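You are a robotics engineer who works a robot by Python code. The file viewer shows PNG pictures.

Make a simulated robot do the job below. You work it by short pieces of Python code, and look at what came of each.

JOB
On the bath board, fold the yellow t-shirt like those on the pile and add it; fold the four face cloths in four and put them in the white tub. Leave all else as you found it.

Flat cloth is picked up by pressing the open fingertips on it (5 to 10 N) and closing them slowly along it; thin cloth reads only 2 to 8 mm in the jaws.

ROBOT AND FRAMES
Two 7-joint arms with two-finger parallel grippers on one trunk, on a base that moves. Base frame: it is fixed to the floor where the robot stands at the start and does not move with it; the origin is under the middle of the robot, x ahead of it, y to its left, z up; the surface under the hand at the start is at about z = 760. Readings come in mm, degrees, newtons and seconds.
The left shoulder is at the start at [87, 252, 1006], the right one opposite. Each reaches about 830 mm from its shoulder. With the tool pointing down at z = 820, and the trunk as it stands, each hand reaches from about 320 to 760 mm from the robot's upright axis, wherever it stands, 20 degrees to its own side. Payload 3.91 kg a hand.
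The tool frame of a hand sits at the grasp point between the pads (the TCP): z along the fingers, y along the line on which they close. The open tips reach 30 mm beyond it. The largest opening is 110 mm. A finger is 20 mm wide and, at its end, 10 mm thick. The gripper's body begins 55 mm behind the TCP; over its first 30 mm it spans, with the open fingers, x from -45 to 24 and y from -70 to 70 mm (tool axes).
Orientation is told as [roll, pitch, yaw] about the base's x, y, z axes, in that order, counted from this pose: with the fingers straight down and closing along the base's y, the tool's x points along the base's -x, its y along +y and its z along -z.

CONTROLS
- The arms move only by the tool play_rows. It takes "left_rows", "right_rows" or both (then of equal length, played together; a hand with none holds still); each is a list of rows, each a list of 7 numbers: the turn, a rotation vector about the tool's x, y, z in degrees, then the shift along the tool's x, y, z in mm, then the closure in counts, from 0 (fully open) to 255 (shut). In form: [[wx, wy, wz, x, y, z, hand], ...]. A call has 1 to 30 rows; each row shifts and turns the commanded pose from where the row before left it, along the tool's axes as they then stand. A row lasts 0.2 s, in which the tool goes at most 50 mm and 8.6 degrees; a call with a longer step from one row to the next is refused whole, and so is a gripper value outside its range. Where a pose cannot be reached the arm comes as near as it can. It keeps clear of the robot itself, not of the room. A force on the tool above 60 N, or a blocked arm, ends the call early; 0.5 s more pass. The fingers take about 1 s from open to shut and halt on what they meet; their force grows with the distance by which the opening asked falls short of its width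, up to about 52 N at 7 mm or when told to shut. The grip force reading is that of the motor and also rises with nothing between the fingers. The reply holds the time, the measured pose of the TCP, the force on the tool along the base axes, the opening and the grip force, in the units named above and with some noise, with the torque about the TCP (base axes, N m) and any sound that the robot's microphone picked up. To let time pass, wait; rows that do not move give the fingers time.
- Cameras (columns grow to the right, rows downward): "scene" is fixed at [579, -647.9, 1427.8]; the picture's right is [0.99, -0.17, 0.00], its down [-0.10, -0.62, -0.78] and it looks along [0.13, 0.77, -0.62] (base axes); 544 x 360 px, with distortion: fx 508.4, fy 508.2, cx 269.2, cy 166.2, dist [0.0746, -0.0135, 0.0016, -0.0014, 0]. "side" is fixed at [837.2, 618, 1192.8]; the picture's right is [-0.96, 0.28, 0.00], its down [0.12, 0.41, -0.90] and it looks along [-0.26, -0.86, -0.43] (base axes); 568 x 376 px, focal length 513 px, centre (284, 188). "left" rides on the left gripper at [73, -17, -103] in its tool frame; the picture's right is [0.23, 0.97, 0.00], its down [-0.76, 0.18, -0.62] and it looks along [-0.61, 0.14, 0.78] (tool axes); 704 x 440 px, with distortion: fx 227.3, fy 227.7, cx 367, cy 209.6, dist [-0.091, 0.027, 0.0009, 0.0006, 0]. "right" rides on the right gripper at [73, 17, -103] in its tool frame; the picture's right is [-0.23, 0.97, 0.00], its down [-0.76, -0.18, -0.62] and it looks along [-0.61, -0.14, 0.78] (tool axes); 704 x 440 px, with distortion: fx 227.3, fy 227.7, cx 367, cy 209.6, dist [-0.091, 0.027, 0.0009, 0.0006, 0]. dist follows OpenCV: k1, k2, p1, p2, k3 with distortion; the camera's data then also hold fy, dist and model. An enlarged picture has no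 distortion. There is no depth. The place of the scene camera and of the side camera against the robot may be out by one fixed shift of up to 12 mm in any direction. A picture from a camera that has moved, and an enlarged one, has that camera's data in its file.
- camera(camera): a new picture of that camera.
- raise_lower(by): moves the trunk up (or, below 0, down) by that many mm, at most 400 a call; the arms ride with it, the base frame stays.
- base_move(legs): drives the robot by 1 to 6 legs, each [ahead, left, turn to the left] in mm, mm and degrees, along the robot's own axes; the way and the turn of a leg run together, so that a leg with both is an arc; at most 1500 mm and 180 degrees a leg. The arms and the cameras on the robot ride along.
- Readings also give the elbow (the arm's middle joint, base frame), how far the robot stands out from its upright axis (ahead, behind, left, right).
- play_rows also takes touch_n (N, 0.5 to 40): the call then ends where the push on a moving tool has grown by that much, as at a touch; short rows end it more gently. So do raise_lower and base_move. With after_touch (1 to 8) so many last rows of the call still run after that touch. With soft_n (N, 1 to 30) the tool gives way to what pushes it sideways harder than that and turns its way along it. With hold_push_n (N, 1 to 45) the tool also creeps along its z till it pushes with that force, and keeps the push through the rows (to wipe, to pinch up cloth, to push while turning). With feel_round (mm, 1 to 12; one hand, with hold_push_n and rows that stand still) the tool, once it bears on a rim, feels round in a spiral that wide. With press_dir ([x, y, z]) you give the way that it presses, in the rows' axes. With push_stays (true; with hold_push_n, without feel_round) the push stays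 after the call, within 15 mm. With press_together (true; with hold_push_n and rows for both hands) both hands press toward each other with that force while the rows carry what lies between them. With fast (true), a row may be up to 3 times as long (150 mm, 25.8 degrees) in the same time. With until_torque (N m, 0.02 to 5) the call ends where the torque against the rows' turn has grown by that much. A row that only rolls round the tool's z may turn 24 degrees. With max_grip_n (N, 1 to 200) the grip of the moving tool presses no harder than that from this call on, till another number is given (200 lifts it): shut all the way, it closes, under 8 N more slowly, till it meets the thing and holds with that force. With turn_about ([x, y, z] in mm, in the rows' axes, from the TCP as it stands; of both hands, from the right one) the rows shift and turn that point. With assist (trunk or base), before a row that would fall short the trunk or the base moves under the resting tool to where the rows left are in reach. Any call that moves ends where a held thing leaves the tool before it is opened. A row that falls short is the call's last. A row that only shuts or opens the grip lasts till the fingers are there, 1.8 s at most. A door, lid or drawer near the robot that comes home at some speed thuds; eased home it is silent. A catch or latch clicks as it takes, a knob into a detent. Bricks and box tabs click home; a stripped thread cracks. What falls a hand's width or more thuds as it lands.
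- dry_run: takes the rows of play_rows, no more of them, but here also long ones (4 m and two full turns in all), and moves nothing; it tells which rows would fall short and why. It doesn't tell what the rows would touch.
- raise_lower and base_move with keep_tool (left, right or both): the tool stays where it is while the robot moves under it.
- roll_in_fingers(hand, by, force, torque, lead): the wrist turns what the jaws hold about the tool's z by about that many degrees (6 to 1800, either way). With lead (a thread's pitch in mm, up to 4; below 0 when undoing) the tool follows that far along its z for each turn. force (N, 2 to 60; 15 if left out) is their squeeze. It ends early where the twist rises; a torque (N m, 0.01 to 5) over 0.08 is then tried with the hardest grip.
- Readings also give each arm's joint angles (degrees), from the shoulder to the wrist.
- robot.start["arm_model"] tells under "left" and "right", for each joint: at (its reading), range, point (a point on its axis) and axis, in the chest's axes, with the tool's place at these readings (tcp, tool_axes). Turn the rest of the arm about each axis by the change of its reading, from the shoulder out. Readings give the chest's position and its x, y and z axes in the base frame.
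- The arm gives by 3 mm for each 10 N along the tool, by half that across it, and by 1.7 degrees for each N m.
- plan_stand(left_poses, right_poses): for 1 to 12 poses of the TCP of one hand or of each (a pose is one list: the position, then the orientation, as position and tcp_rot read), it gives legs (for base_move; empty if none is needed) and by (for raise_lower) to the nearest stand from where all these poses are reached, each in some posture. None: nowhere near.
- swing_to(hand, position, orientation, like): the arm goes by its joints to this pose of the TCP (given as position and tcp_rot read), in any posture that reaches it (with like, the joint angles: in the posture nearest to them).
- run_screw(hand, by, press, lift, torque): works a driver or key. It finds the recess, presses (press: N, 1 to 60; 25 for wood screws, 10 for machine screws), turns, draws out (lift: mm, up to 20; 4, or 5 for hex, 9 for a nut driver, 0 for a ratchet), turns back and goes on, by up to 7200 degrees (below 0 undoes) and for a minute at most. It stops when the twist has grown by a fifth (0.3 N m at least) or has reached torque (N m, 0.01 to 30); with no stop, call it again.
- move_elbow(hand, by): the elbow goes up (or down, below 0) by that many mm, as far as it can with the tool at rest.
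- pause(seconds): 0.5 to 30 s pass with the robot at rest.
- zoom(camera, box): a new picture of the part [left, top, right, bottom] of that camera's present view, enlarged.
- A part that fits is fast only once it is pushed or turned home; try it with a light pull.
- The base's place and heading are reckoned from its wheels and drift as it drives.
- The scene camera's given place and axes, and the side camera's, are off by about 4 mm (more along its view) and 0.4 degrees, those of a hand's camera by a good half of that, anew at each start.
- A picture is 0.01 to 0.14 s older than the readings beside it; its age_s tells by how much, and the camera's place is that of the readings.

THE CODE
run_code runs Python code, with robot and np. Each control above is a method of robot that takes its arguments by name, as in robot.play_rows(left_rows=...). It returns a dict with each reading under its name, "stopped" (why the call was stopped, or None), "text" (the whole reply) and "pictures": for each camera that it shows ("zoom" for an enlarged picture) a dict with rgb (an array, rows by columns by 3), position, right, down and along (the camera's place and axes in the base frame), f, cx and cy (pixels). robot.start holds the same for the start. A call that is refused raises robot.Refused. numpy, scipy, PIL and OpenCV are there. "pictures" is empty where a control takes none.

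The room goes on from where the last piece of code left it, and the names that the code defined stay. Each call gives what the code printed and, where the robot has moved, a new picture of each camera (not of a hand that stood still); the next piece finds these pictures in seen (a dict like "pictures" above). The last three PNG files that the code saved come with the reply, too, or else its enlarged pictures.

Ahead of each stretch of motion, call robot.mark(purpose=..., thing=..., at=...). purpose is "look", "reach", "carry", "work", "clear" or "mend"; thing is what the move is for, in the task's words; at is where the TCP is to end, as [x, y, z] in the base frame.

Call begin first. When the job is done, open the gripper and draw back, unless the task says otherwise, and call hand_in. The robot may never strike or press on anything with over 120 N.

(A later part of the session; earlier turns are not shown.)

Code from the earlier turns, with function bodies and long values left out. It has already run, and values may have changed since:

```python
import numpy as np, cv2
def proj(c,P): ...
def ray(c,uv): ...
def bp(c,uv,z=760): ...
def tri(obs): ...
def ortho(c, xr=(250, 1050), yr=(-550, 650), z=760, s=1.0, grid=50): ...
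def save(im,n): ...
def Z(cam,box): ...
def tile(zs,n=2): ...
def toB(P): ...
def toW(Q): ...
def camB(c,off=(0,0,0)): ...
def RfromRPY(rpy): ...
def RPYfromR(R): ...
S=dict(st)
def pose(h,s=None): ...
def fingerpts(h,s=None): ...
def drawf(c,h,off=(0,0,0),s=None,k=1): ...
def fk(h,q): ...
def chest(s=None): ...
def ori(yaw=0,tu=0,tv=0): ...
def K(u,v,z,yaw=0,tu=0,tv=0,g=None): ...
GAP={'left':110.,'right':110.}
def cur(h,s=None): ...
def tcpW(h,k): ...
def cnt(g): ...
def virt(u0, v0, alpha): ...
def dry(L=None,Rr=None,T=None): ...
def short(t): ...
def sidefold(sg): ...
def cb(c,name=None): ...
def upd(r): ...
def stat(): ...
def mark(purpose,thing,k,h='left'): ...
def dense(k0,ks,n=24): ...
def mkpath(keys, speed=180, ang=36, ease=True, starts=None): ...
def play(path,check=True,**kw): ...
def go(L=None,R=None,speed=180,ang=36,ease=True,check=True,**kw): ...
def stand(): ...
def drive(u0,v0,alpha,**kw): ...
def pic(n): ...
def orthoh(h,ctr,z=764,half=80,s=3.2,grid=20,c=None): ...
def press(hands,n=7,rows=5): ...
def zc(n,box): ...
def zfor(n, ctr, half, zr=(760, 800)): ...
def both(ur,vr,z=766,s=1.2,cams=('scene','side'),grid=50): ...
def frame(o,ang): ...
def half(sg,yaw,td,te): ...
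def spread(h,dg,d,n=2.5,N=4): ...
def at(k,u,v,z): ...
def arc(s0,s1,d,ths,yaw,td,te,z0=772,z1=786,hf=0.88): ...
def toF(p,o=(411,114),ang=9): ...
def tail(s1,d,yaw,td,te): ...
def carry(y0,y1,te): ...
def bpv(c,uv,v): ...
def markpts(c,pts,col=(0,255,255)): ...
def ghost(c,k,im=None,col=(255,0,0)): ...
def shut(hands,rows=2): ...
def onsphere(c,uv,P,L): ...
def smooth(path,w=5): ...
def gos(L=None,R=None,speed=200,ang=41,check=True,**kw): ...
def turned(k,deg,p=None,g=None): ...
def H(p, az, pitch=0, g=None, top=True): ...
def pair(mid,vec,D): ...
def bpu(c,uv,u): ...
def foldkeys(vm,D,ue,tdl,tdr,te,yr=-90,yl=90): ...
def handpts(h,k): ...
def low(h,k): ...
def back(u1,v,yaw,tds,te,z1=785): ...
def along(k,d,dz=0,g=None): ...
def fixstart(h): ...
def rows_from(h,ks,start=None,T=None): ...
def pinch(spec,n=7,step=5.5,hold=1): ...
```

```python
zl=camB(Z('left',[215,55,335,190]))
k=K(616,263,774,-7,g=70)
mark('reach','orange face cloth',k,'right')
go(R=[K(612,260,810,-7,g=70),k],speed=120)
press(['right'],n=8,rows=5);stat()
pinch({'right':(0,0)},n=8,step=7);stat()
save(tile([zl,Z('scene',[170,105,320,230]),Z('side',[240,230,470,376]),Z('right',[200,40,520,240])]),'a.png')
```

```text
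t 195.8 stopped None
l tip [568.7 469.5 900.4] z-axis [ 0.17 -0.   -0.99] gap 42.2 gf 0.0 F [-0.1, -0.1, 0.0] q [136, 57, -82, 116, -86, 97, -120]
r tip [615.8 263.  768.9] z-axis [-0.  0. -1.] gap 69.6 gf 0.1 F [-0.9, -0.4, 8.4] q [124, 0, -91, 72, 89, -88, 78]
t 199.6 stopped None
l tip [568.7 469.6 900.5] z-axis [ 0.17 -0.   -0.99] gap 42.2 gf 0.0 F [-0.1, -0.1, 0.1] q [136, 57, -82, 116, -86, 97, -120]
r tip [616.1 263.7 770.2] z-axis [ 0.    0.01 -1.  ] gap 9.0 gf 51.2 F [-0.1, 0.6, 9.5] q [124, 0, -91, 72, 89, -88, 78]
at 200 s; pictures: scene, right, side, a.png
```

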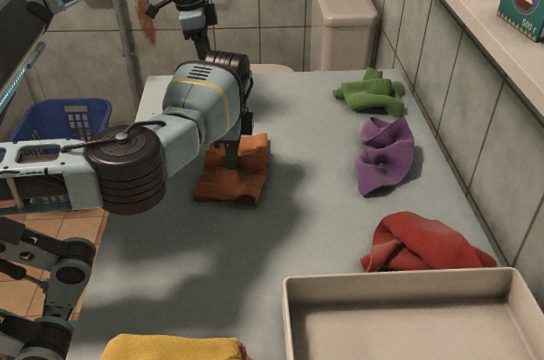

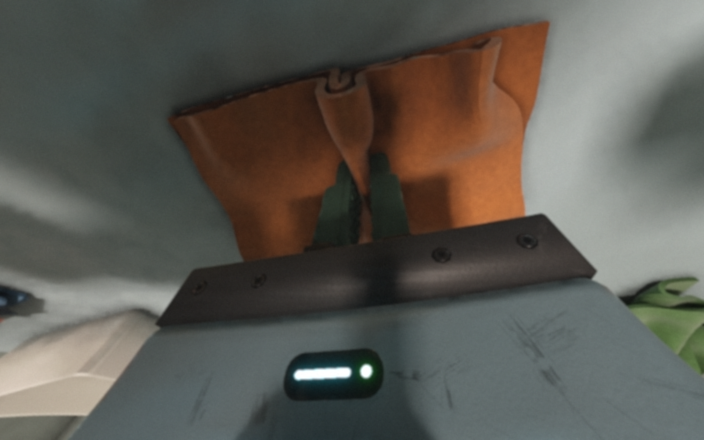

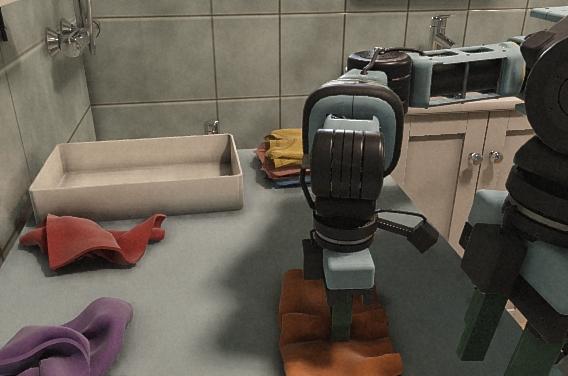

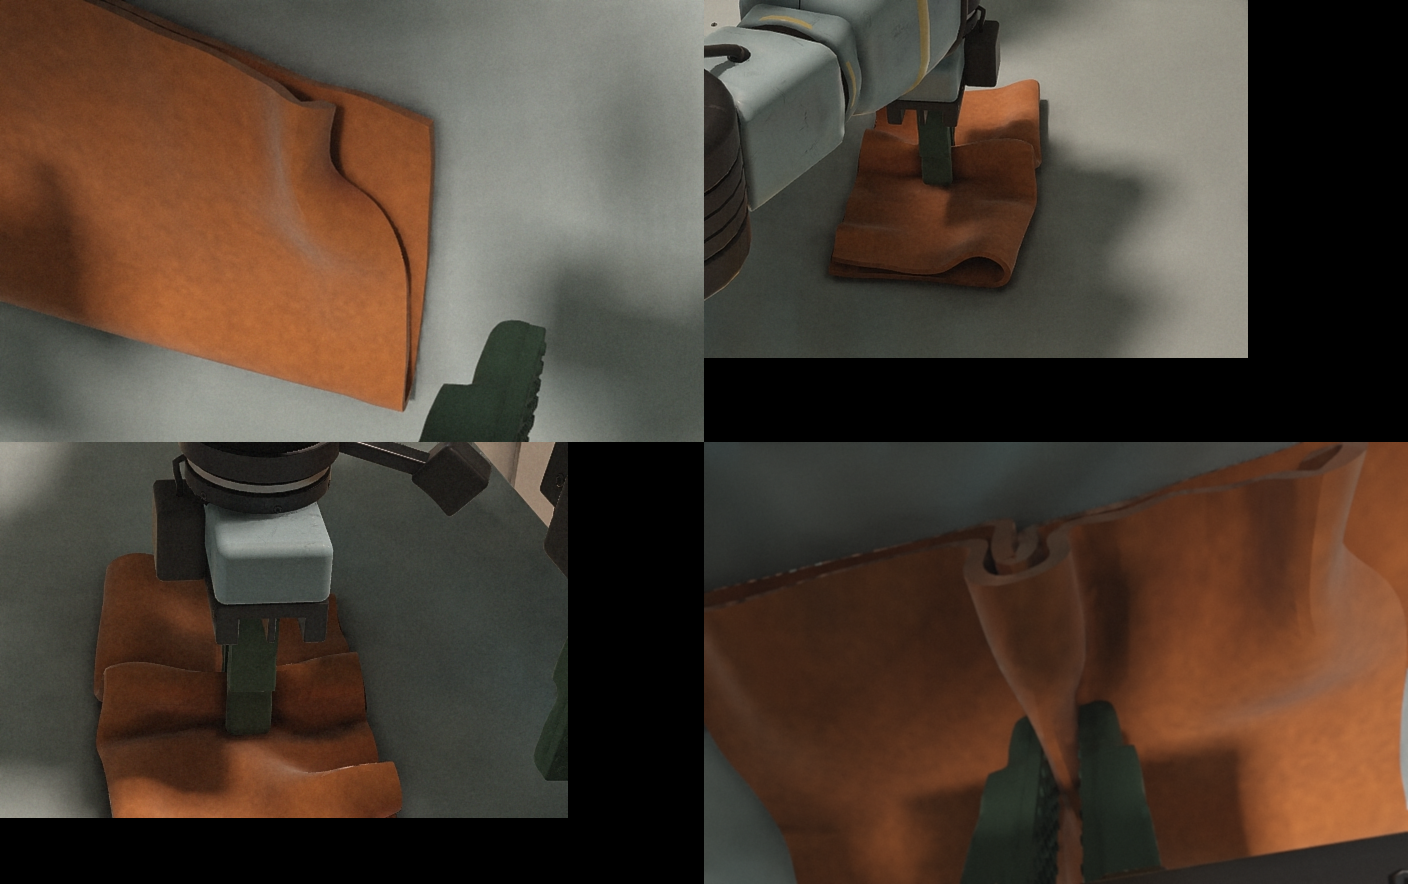

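```python
mark('carry','orange face cloth',K(740,-187,790,-90,22),'right')
gos(R=[K(616,262,850,-7),K(625,225,935,-25,4),K(680,100,975,-65,14),K(740,-20,985,-90,22)],speed=200);stat()
a=zc('side',[110,20,300,200]);b=zc('scene',[220,110,420,330])
save(tile([a,b,Z('right',[200,0,540,212])]),'a.png')
```

```text
t 203.4 stopped None
l tip [569.2 469.6 900.1] z-axis [ 0.17 -0.   -0.99] gap 42.2 gf 0.1 F [0.1, -0.2, 0.3] q [136, 57, -82, 116, -86, 97, -120]
r tip [740.5 -20.8 984.6] z-axis [ 0.37 -0.01 -0.93] gap 8.2 gf 46.7 F [-0.3, 0.0, -0.9] q [141, 34, -82, 78, 84, -93, 134]
at 204 s; pictures: scene, right, side, a.png
```

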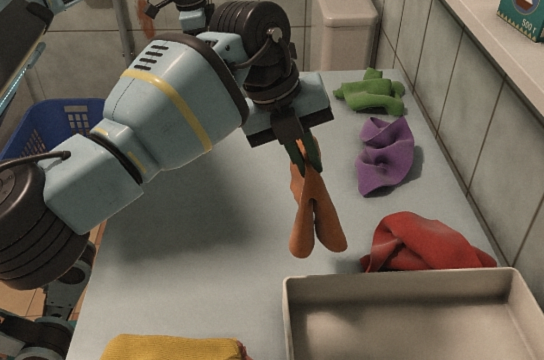

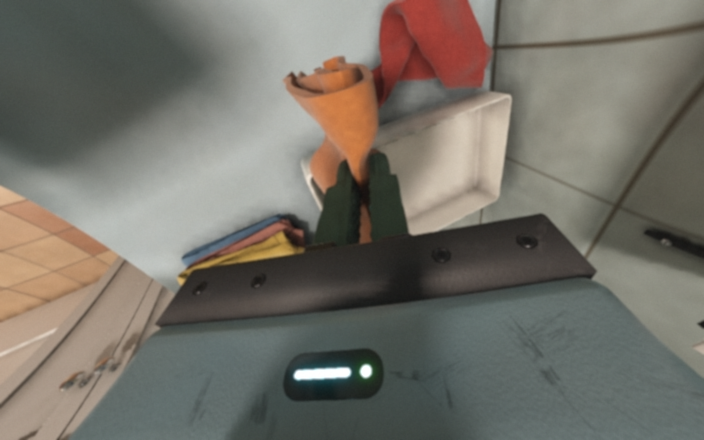

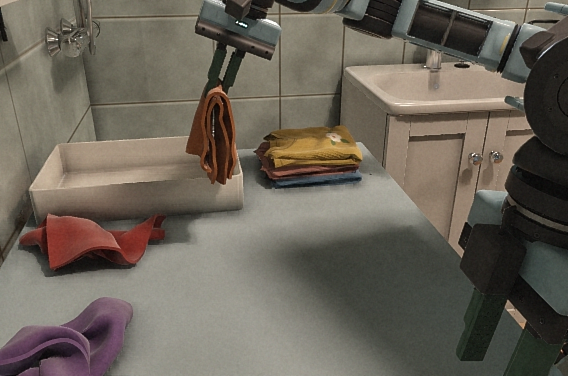

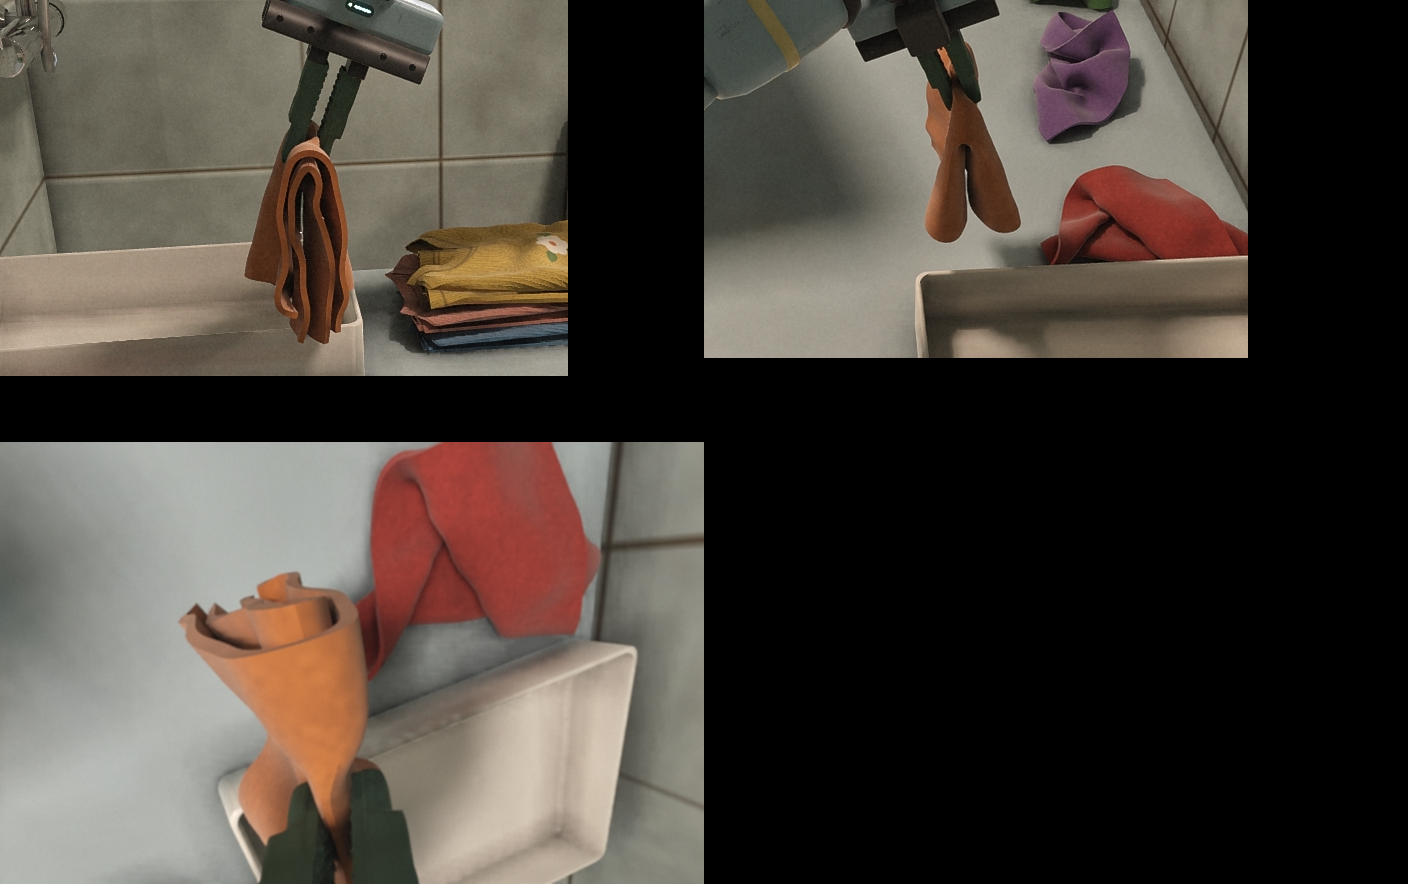

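```python
c=camB(Z('right',[200,0,540,212]))
print('rim in right frame',np.round(bp(c,[(635,207),(604,417),(220,335)],834)))
a=zc('side',[110,20,300,200])
for nm,uv,v in(('near ends',(328,342),42),('far end',(298,341),42),('tube end',(247,277),-82),('tip',(290,160),-12)): print(nm,np.round(bpv(a,uv,v)))
def lay(un,v,zf,Lh=112,t0=28,t1=22):
    ue=un+122
    return [K(ue-8,v,zf+Lh+75,-90,t0),K(ue-2,v,zf+Lh+12,-90,t0),K(ue-18,v,zf+Lh-3,-90,t0),K(ue-52,v,zf+Lh-14,-90,t0-1),K(ue-82,v,zf+Lh-40,-90,t0-2),K(ue-98,v,zf+45,-90,t1+1),K(ue-102,v,zf+22,-90,t1)]
ks=lay(722,-186,766);print(short(dry(None,[K(800,-150,985,-90,26)]+ks)),low('right',ks[-1]))
```

```text
rim in right frame [[1042.  -72.  834.]
 [1047. -288.  834.]
 [ 703.  -49.  834.]]
near ends [726.  42. 877.]
far end [747.  42. 879.]
tube end [782. -82. 880.]
tip [743. -12. 992.]
every row is in reach {'finger': 784, 'body': 840, 'cam': 898, 'wrist': 936}
at 204 s; pictures: scene, side, 632_zoom.png, 633_zoom.png
```

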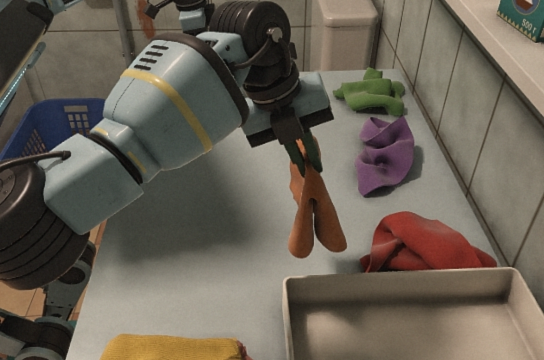

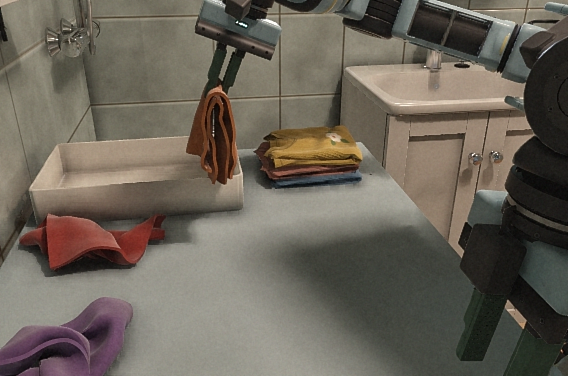

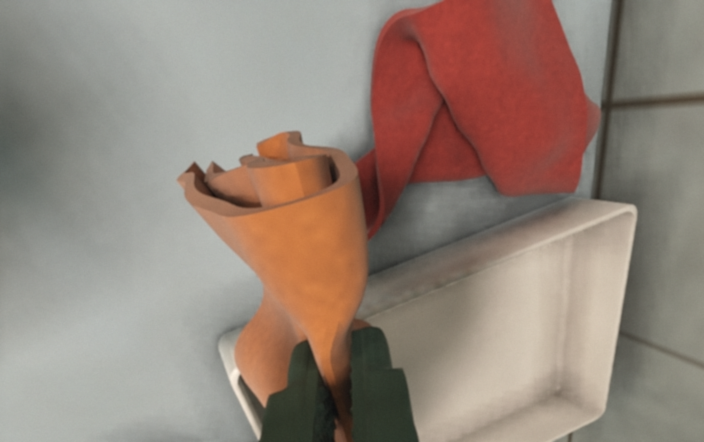

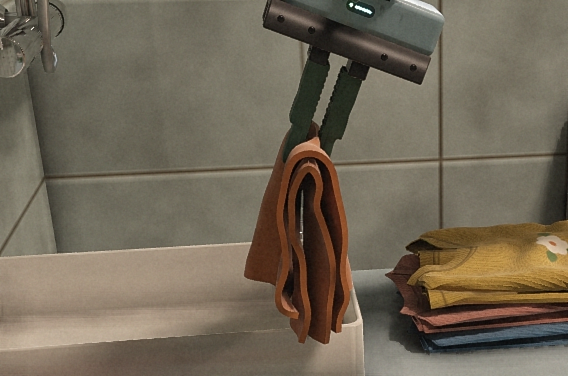

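```python
def lay(un,v,zf,Lh=107,t0=30,t1=20):
    ue=un+128
    return [K(ue-10,v,zf+Lh+85,-90,t0),K(ue+8,v,zf+Lh+12,-90,t0),K(ue-12,v,zf+Lh-2,-90,t0),K(ue-50,v,zf+Lh-12,-90,t0-2),K(ue-82,v,zf+Lh-36,-90,t0-5),K(ue-100,v,zf+45,-90,t1+2),K(ue-106,v,zf+24,-90,t1)]
ks=lay(742,-181,766)
gos(R=[K(805,-150,985,-90,27),ks[0]],speed=200)
go(R=ks[1:],speed=90);stat()
save(tile([Z('scene',[280,230,480,360]),Z('right',[200,0,540,212])]),'a.png')
```

```text
t 210.3 stopped None
l tip [569.  469.7 900.4] z-axis [ 0.17 -0.   -0.99] gap 42.2 gf 0.0 F [0.0, -0.1, 0.3] q [135, 57, -82, 116, -86, 97, -120]
r tip [ 763.8 -180.4  790. ] z-axis [ 0.35  0.01 -0.94] gap 8.2 gf 47.4 F [-0.9, -0.1, 1.7] q [123, 49, -87, 74, 80, -72, 115]
at 210 s; pictures: scene, right, side, a.png
```

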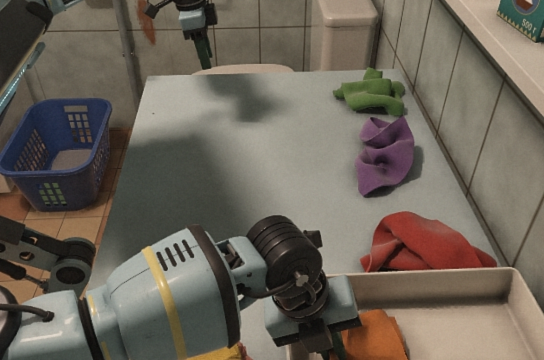

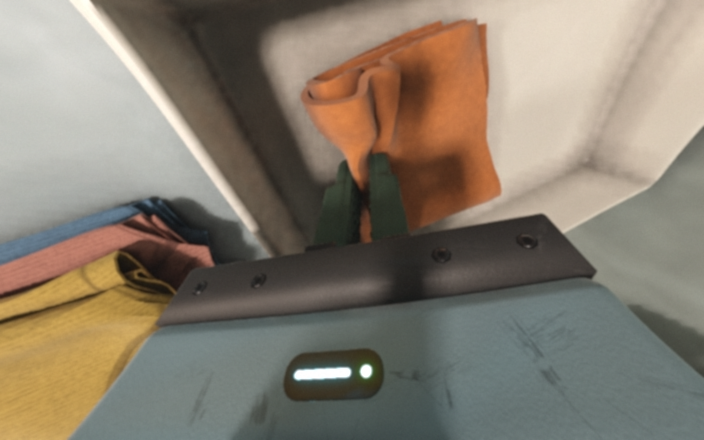

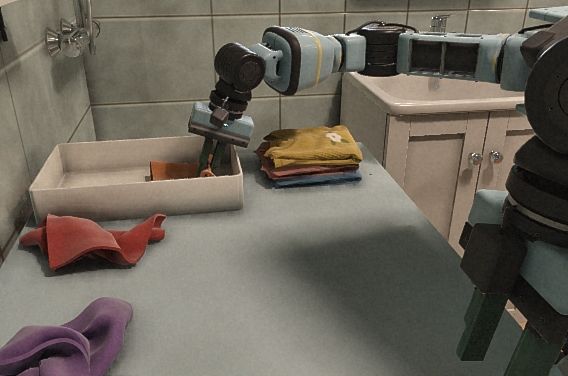

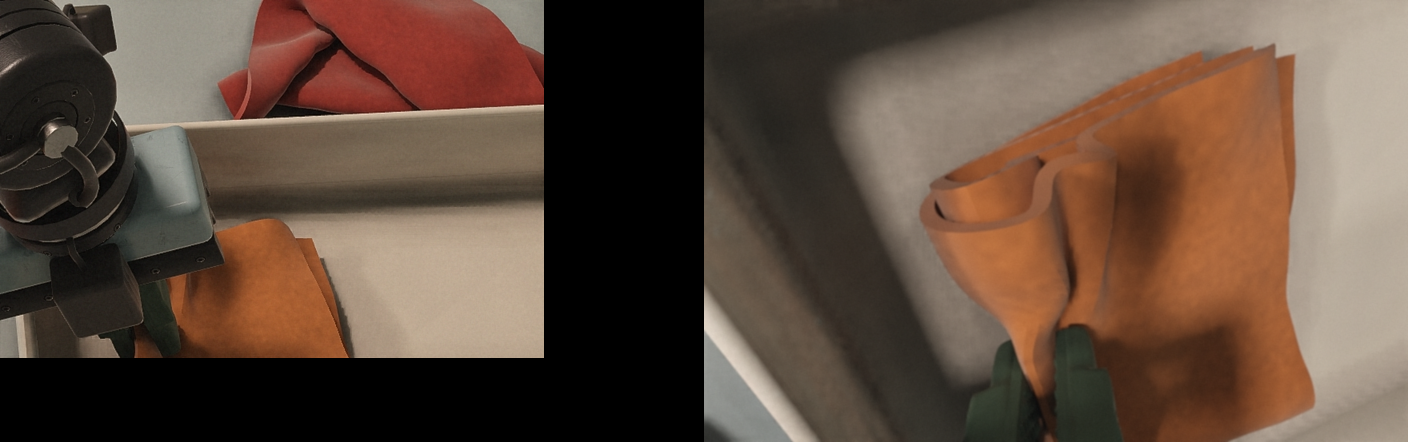

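```python
mark('clear','orange face cloth',K(740,-170,900,-90,5),'right')
go(R=[K(762,-181,793,-90,14,g=20),K(752,-181,798,-90,5,g=22),K(742,-181,804,-90,0,g=22),K(741,-181,830,-90,0,g=22),K(745,-165,900,-90,6,g=30)],speed=70,ang=25);stat()
c=camB(Z('right',[200,0,540,212]))
save(tile([Z('scene',[280,230,480,360]),c,Z('side',[110,120,260,220])]),'a.png')
save(ortho(pic('right'),(680,920),(-300,-60),z=780,s=2,grid=20),'b.png')
```

```text
t 213.5 stopped None
l tip [569.3 469.5 900.1] z-axis [ 0.17 -0.   -0.99] gap 42.2 gf 0.0 F [0.0, -0.1, 0.3] q [135, 57, -82, 116, -86, 97, -120]
r tip [ 745.7 -165.2  899.8] z-axis [ 0.1  -0.   -0.99] gap 30.2 gf 0.1 F [-0.2, -0.2, -0.3] q [134, 39, -85, 58, 88, -97, 109]
at 214 s; pictures: scene, right, side, a.png, b.png
```

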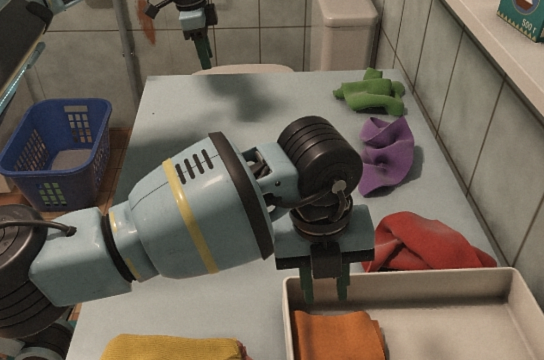

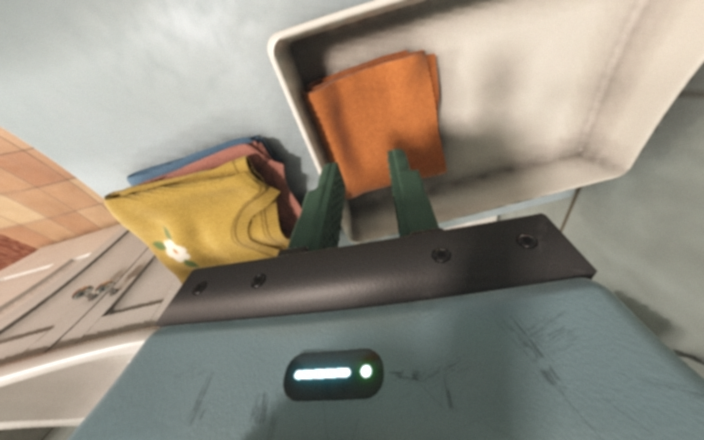

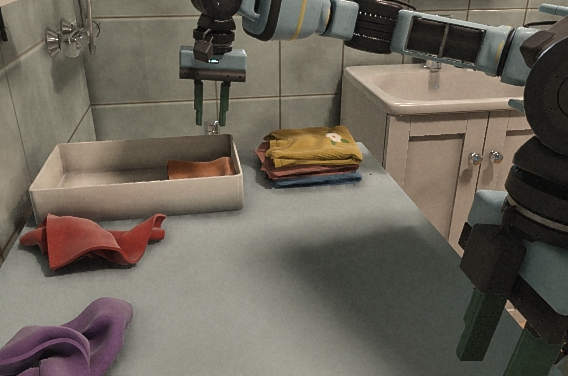

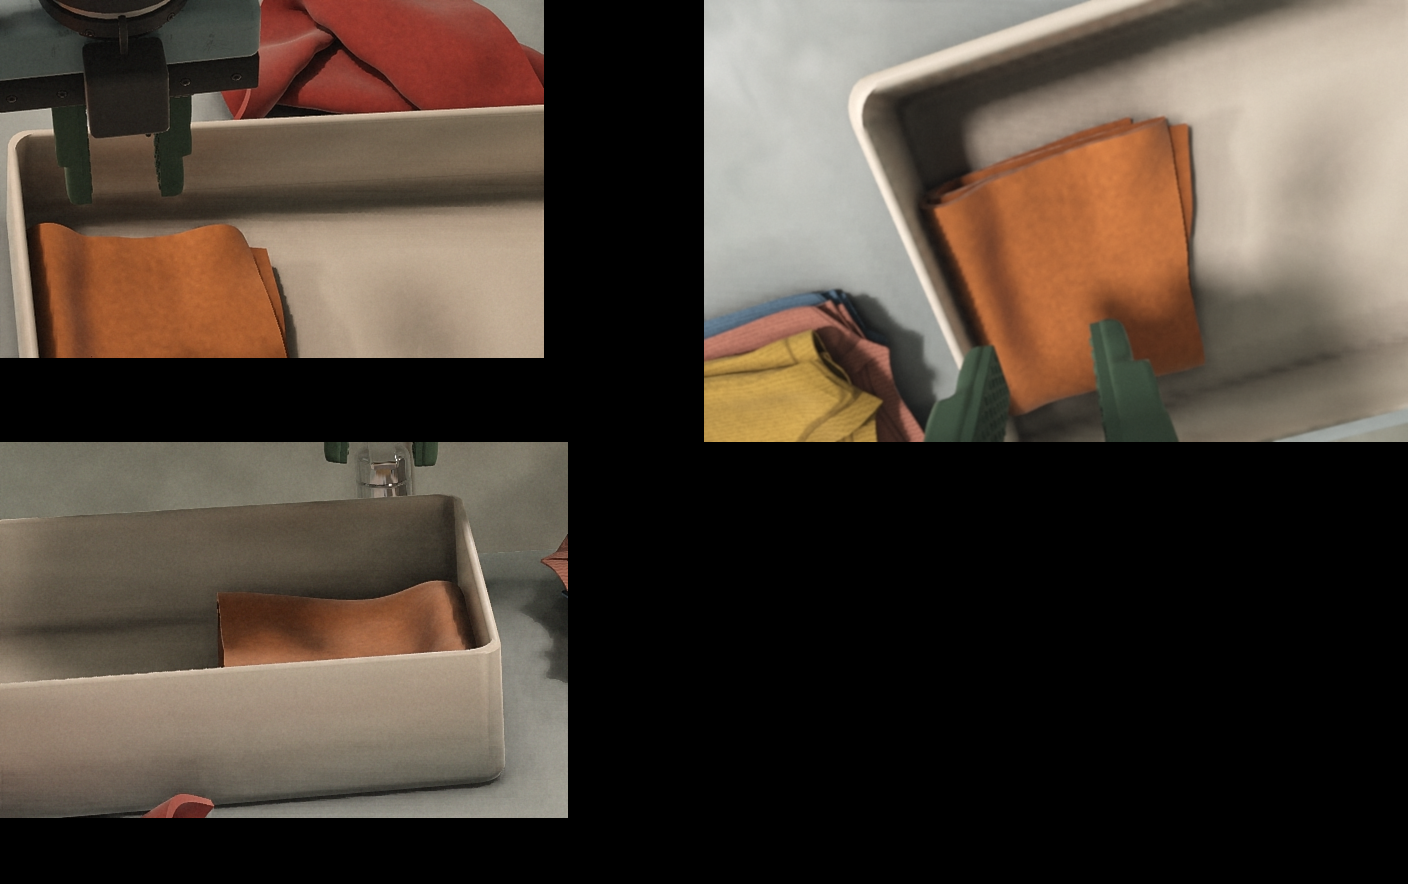

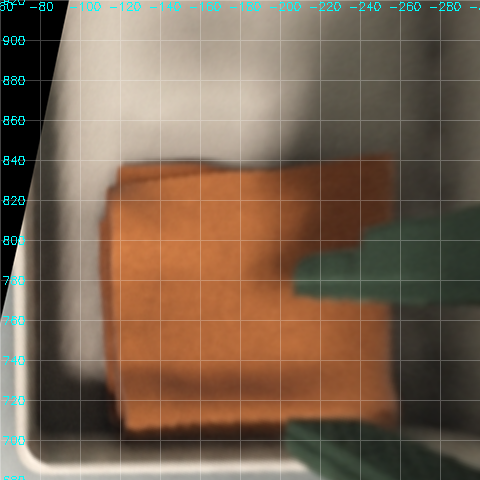

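```python
k=K(770,-20,915,-30,30,0,g=40)
mark('reach','red face cloth',k,'right')
go(R=[k],speed=200,ang=41);stat()
RA=camB(Z('right',[280,30,540,220]));sa=zc('side',[5,195,185,290]);sb=zc('scene',[345,195,510,290])
save(tile([RA,sa,sb]),'a.png')
```

```text
t 215.9 stopped None
l tip [569.2 469.5 900.2] z-axis [ 0.17 -0.   -0.99] gap 42.2 gf 0.0 F [-0.1, 0.1, 0.3] q [135, 57, -81, 116, -86, 98, -120]
r tip [770.  -19.3 914. ] z-axis [ 0.5  -0.   -0.87] gap 40.2 gf 0.1 F [-0.6, -0.2, -0.4] q [136, 37, -88, 85, 75, -78, 79]
at 216 s; pictures: scene, right, side, a.png
```

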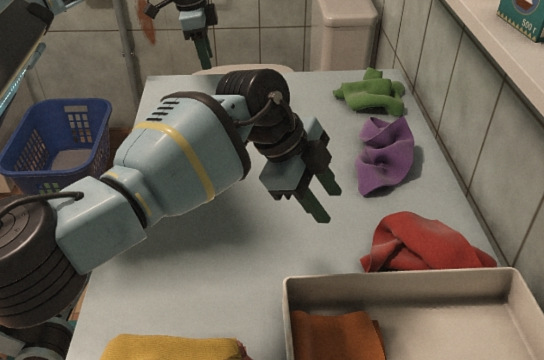

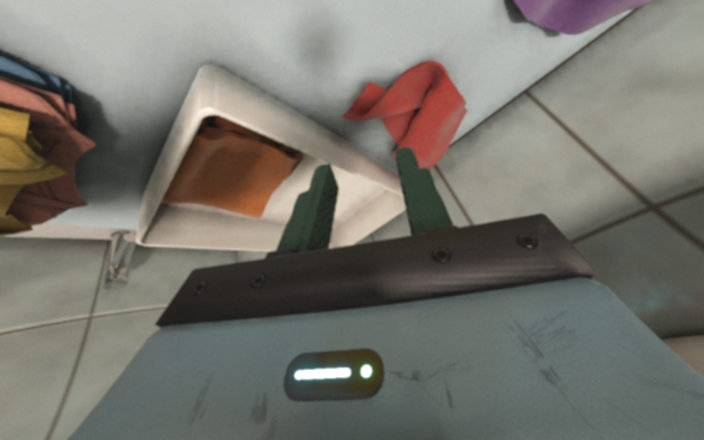

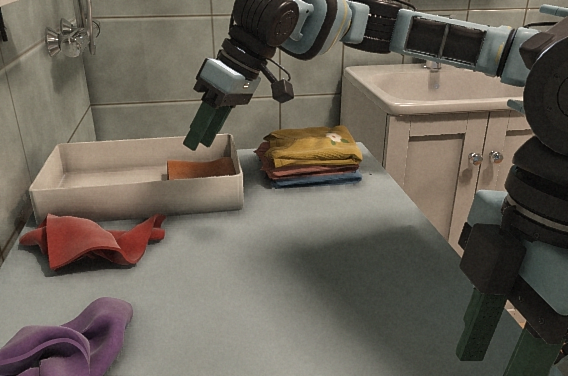

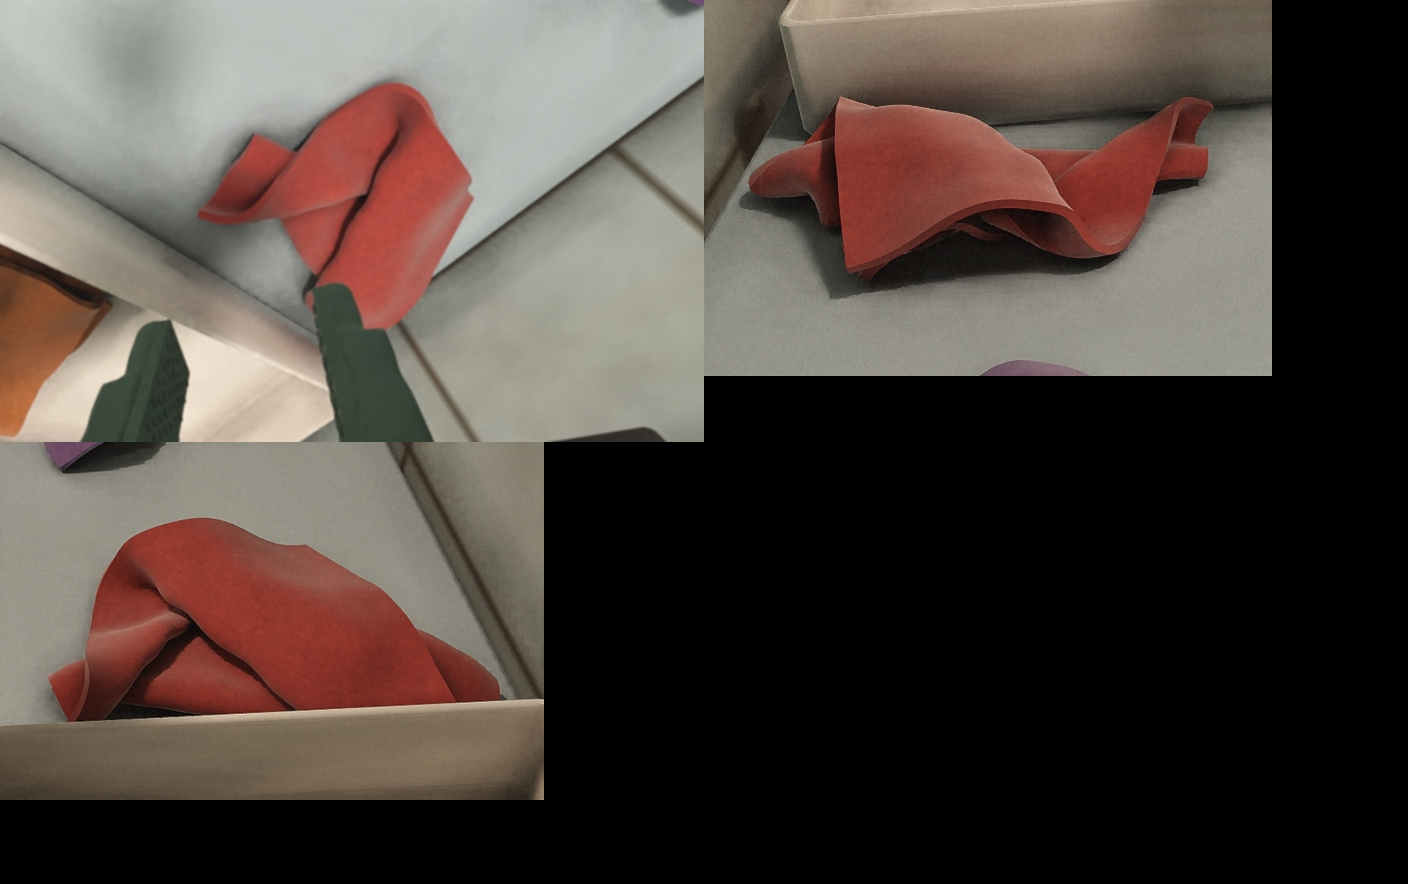

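```python
r1=camB(Z('right',[330,60,420,135]));s1=zc('side',[120,205,180,255]);s2=zc('scene',[352,235,412,280])
save(tile([r1,s1,s2]),'a.png')
```

```text
at 216 s; pictures: a.png
```

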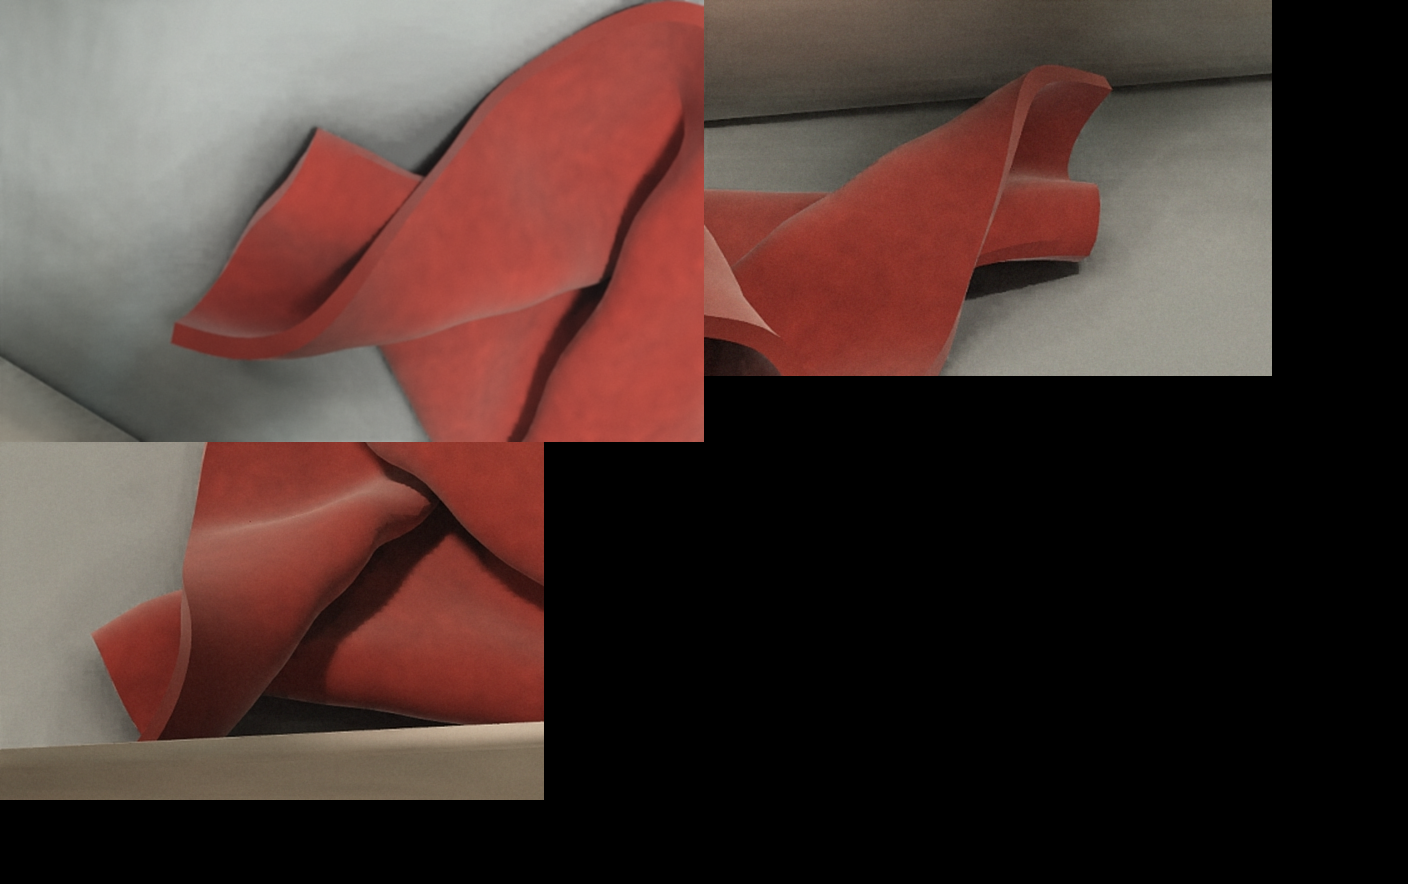

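```python
for nm,o in(('A',[(r1,(175,333)),(s1,(404,86)),(s2,(145,296))]),('A rs',[(r1,(175,333)),(s1,(404,86))]),('top',[(r1,(290,343)),(s1,(335,72)),(s2,(182,235))]),('tube end',[(r1,(318,130)),(s1,(385,256)),(s2,(93,193))]),('down',[(r1,(235,255)),(s1,(364,165))])):
    p,e=tri(o);print(nm,np.round(p),np.round(e,1))
TUB=dict(u=(692,1044),v=(-288,-73),z=836)
def densehand(h,k):
    sy=-17 if h=='left' else 17;g=(k['g'] if k['g'] is not None else GAP[h])/2
    def box(xr,yr,zr,n=7): return np.array([(x,y,z) for x in np.linspace(*xr,n) for y in np.linspace(*yr,n*2) for z in np.linspace(*zr,n)])
    P={'finger':np.vstack([box((-10,10),(s*g,s*(g+10)),(0,30),4) for s in(1,-1)]+[box((-10,10),(s*g,s*(g+15)),(-55,0),6) for s in(1,-1)]),
       'body':box((-45,24),(-72,72),(-115,-55),9),'cam':box((55,108),(sy-22,sy+22),(-141,-91),4),'wrist':box((-50,50),(-50,50),(-240,-150),4)}
    return {n:k['p']+(p-[0,0,30])@k['R'].T for n,p in P.items()}
def tubclear(h,k):
    out={}
    for n,p in densehand(h,k).items():
        du=np.maximum(TUB['u'][0]-p[:,0],p[:,0]-TUB['u'][1]);dv=np.maximum(TUB['v'][0]-p[:,1],p[:,1]-TUB['v'][1])
        sd=np.where((du>0)|(dv>0),np.hypot(np.maximum(du,0),np.maximum(dv,0)),np.maximum(du,dv))
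        dh=np.maximum(np.abs(sd+4)-4,0);d=np.hypot(dh,np.maximum(p[:,2]-TUB['z'],0))
        out[n]=round(float(d.min()))
    return out
for k in(K(852,-40,788,0,36,-12,g=24),K(852,-40,788,10,36,-15,g=24),K(852,-40,788,0,40,-20,g=24)):
    print(tubclear('right',k),low('right',k),short(dry(None,[along(k,-50),k])))
```

```text
A [827. -41. 786.] [2.7 2.9 4.9]
A rs [824. -40. 787.] [0.6 0.6]
top [839. -28. 795.] [4.4 3.6 3.6]
tube end [829.   3. 768.] [2.2 1.9 2.3]
down [831. -23. 776.] [2.1 2.1]
{'finger': 11, 'body': 14, 'cam': 45, 'wrist': 76} {'finger': 778, 'body': 827, 'cam': 813, 'wrist': 891} every row is in reach
{'finger': 10, 'body': 22, 'cam': 31, 'wrist': 83} {'finger': 775, 'body': 817, 'cam': 812, 'wrist': 884} every row is in reach
{'finger': 11, 'body': 15, 'cam': 54, 'wrist': 74} {'finger': 775, 'body': 811, 'cam': 794, 'wrist': 869} every row is in reach
at 216 s; pictures: scene, side
```

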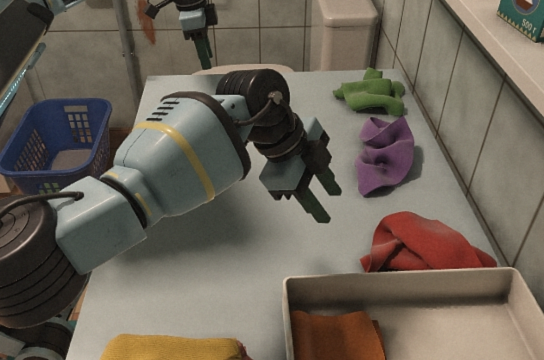

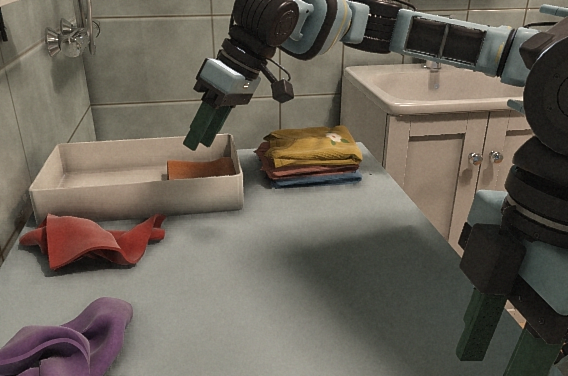

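```python
for k in(K(838,-35,780,5,33,-6,g=26),K(838,-35,780,12,33,-8,g=26),K(838,-35,780,12,30,-10,g=26),K(838,-35,780,15,34,-12,g=26)):
    print(tubclear('right',k),low('right',k),short(dry(None,[along(k,-50),k])))
k=K(838,-35,780,12,31,-10,g=26)
mark('reach','red face cloth',k,'right')
go(R=[along(k,-45,0,26)],speed=140,ang=41);stat()
r2=camB(Z('right',[280,80,460,192]));s1=zc('side',[110,180,200,255])
save(tile([{'rgb':ghost(r2,k,markpts(r2,[(824,-40,787)]),(0,255,0))},{'rgb':ghost(s1,k,None,(0,255,0))}]),'a.png')
```

```text
{'finger': 12, 'body': 9, 'cam': 34, 'wrist': 74} {'finger': 771, 'body': 828, 'cam': 818, 'wrist': 896} every row is in reach
{'finger': 13, 'body': 13, 'cam': 24, 'wrist': 78} {'finger': 769, 'body': 821, 'cam': 817, 'wrist': 892} every row is in reach
{'finger': 14, 'body': 18, 'cam': 27, 'wrist': 87} {'finger': 769, 'body': 822, 'cam': 824, 'wrist': 897} every row is in reach
{'finger': 13, 'body': 17, 'cam': 25, 'wrist': 81} {'finger': 767, 'body': 813, 'cam': 812, 'wrist': 885} every row is in reach
t 217.7 stopped None
l tip [569.2 469.5 900.1] z-axis [ 0.17 -0.   -0.99] gap 42.2 gf 0.1 F [0.0, 0.0, 0.3] q [135, 57, -82, 116, -86, 98, -120]
r tip [814.8 -27.5 818.2] z-axis [ 0.51 -0.16 -0.84] gap 26.2 gf 0.1 F [-0.5, -0.5, -0.6] q [131, 29, -99, 74, 66, -71, 38]
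at 218 s; pictures: scene, right, side, a.png
```

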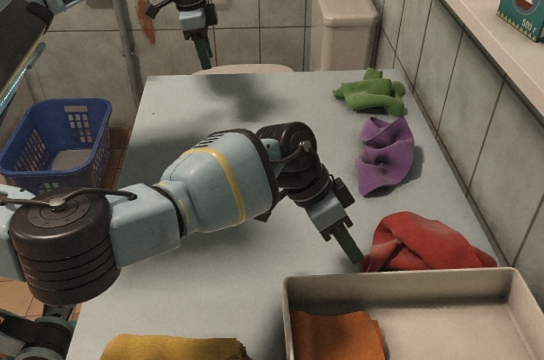

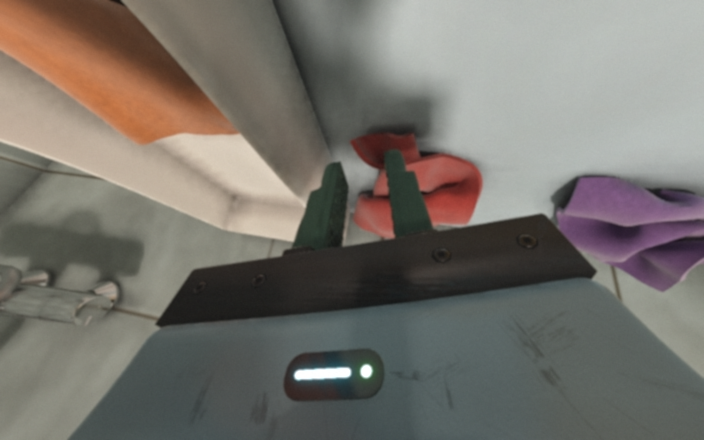

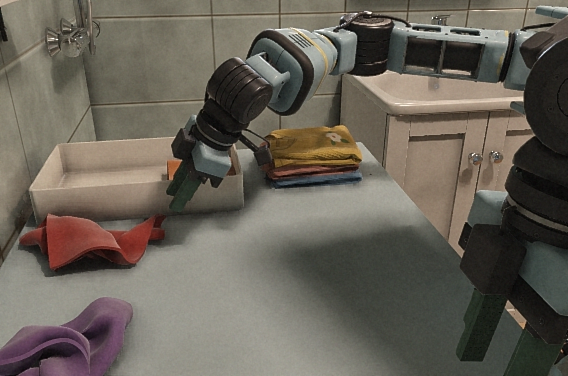

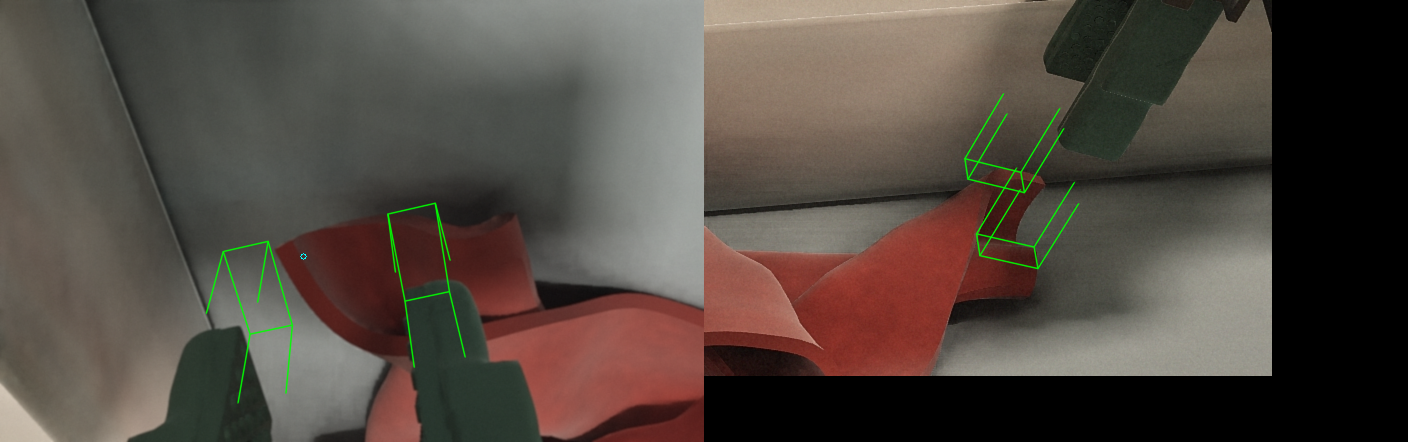

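```python
k=K(836,-39,779,12,31,-10,g=26)
go(R=[along(k,-20,0,26),k],speed=70);stat()
r2=camB(Z('right',[280,80,460,192]))
shut(['right']);stat()
save(tile([r2,Z('right',[280,80,460,192]),Z('side',[110,180,200,255])]),'a.png')
```

```text
t 218.9 stopped None
l tip [569.3 469.5 900.2] z-axis [ 0.17 -0.   -0.99] gap 42.2 gf 0.0 F [0.0, 0.0, 0.3] q [135, 57, -82, 116, -86, 98, -120]
r tip [836.  -39.5 777.8] z-axis [ 0.51 -0.17 -0.84] gap 26.2 gf 0.0 F [-0.5, -0.5, -0.2] q [126, 27, -99, 66, 64, -66, 36]
t 219.9 stopped None
l tip [569.2 469.5 900.2] z-axis [ 0.17 -0.   -0.99] gap 42.2 gf 0.0 F [-0.1, 0.0, 0.3] q [135, 57, -82, 116, -86, 98, -120]
r tip [836.  -39.4 778. ] z-axis [ 0.51 -0.17 -0.84] gap 2.4 gf 52.4 F [-0.5, -0.4, -0.3] q [126, 27, -99, 66, 64, -66, 36]
at 220 s; pictures: scene, right, side, a.png
```

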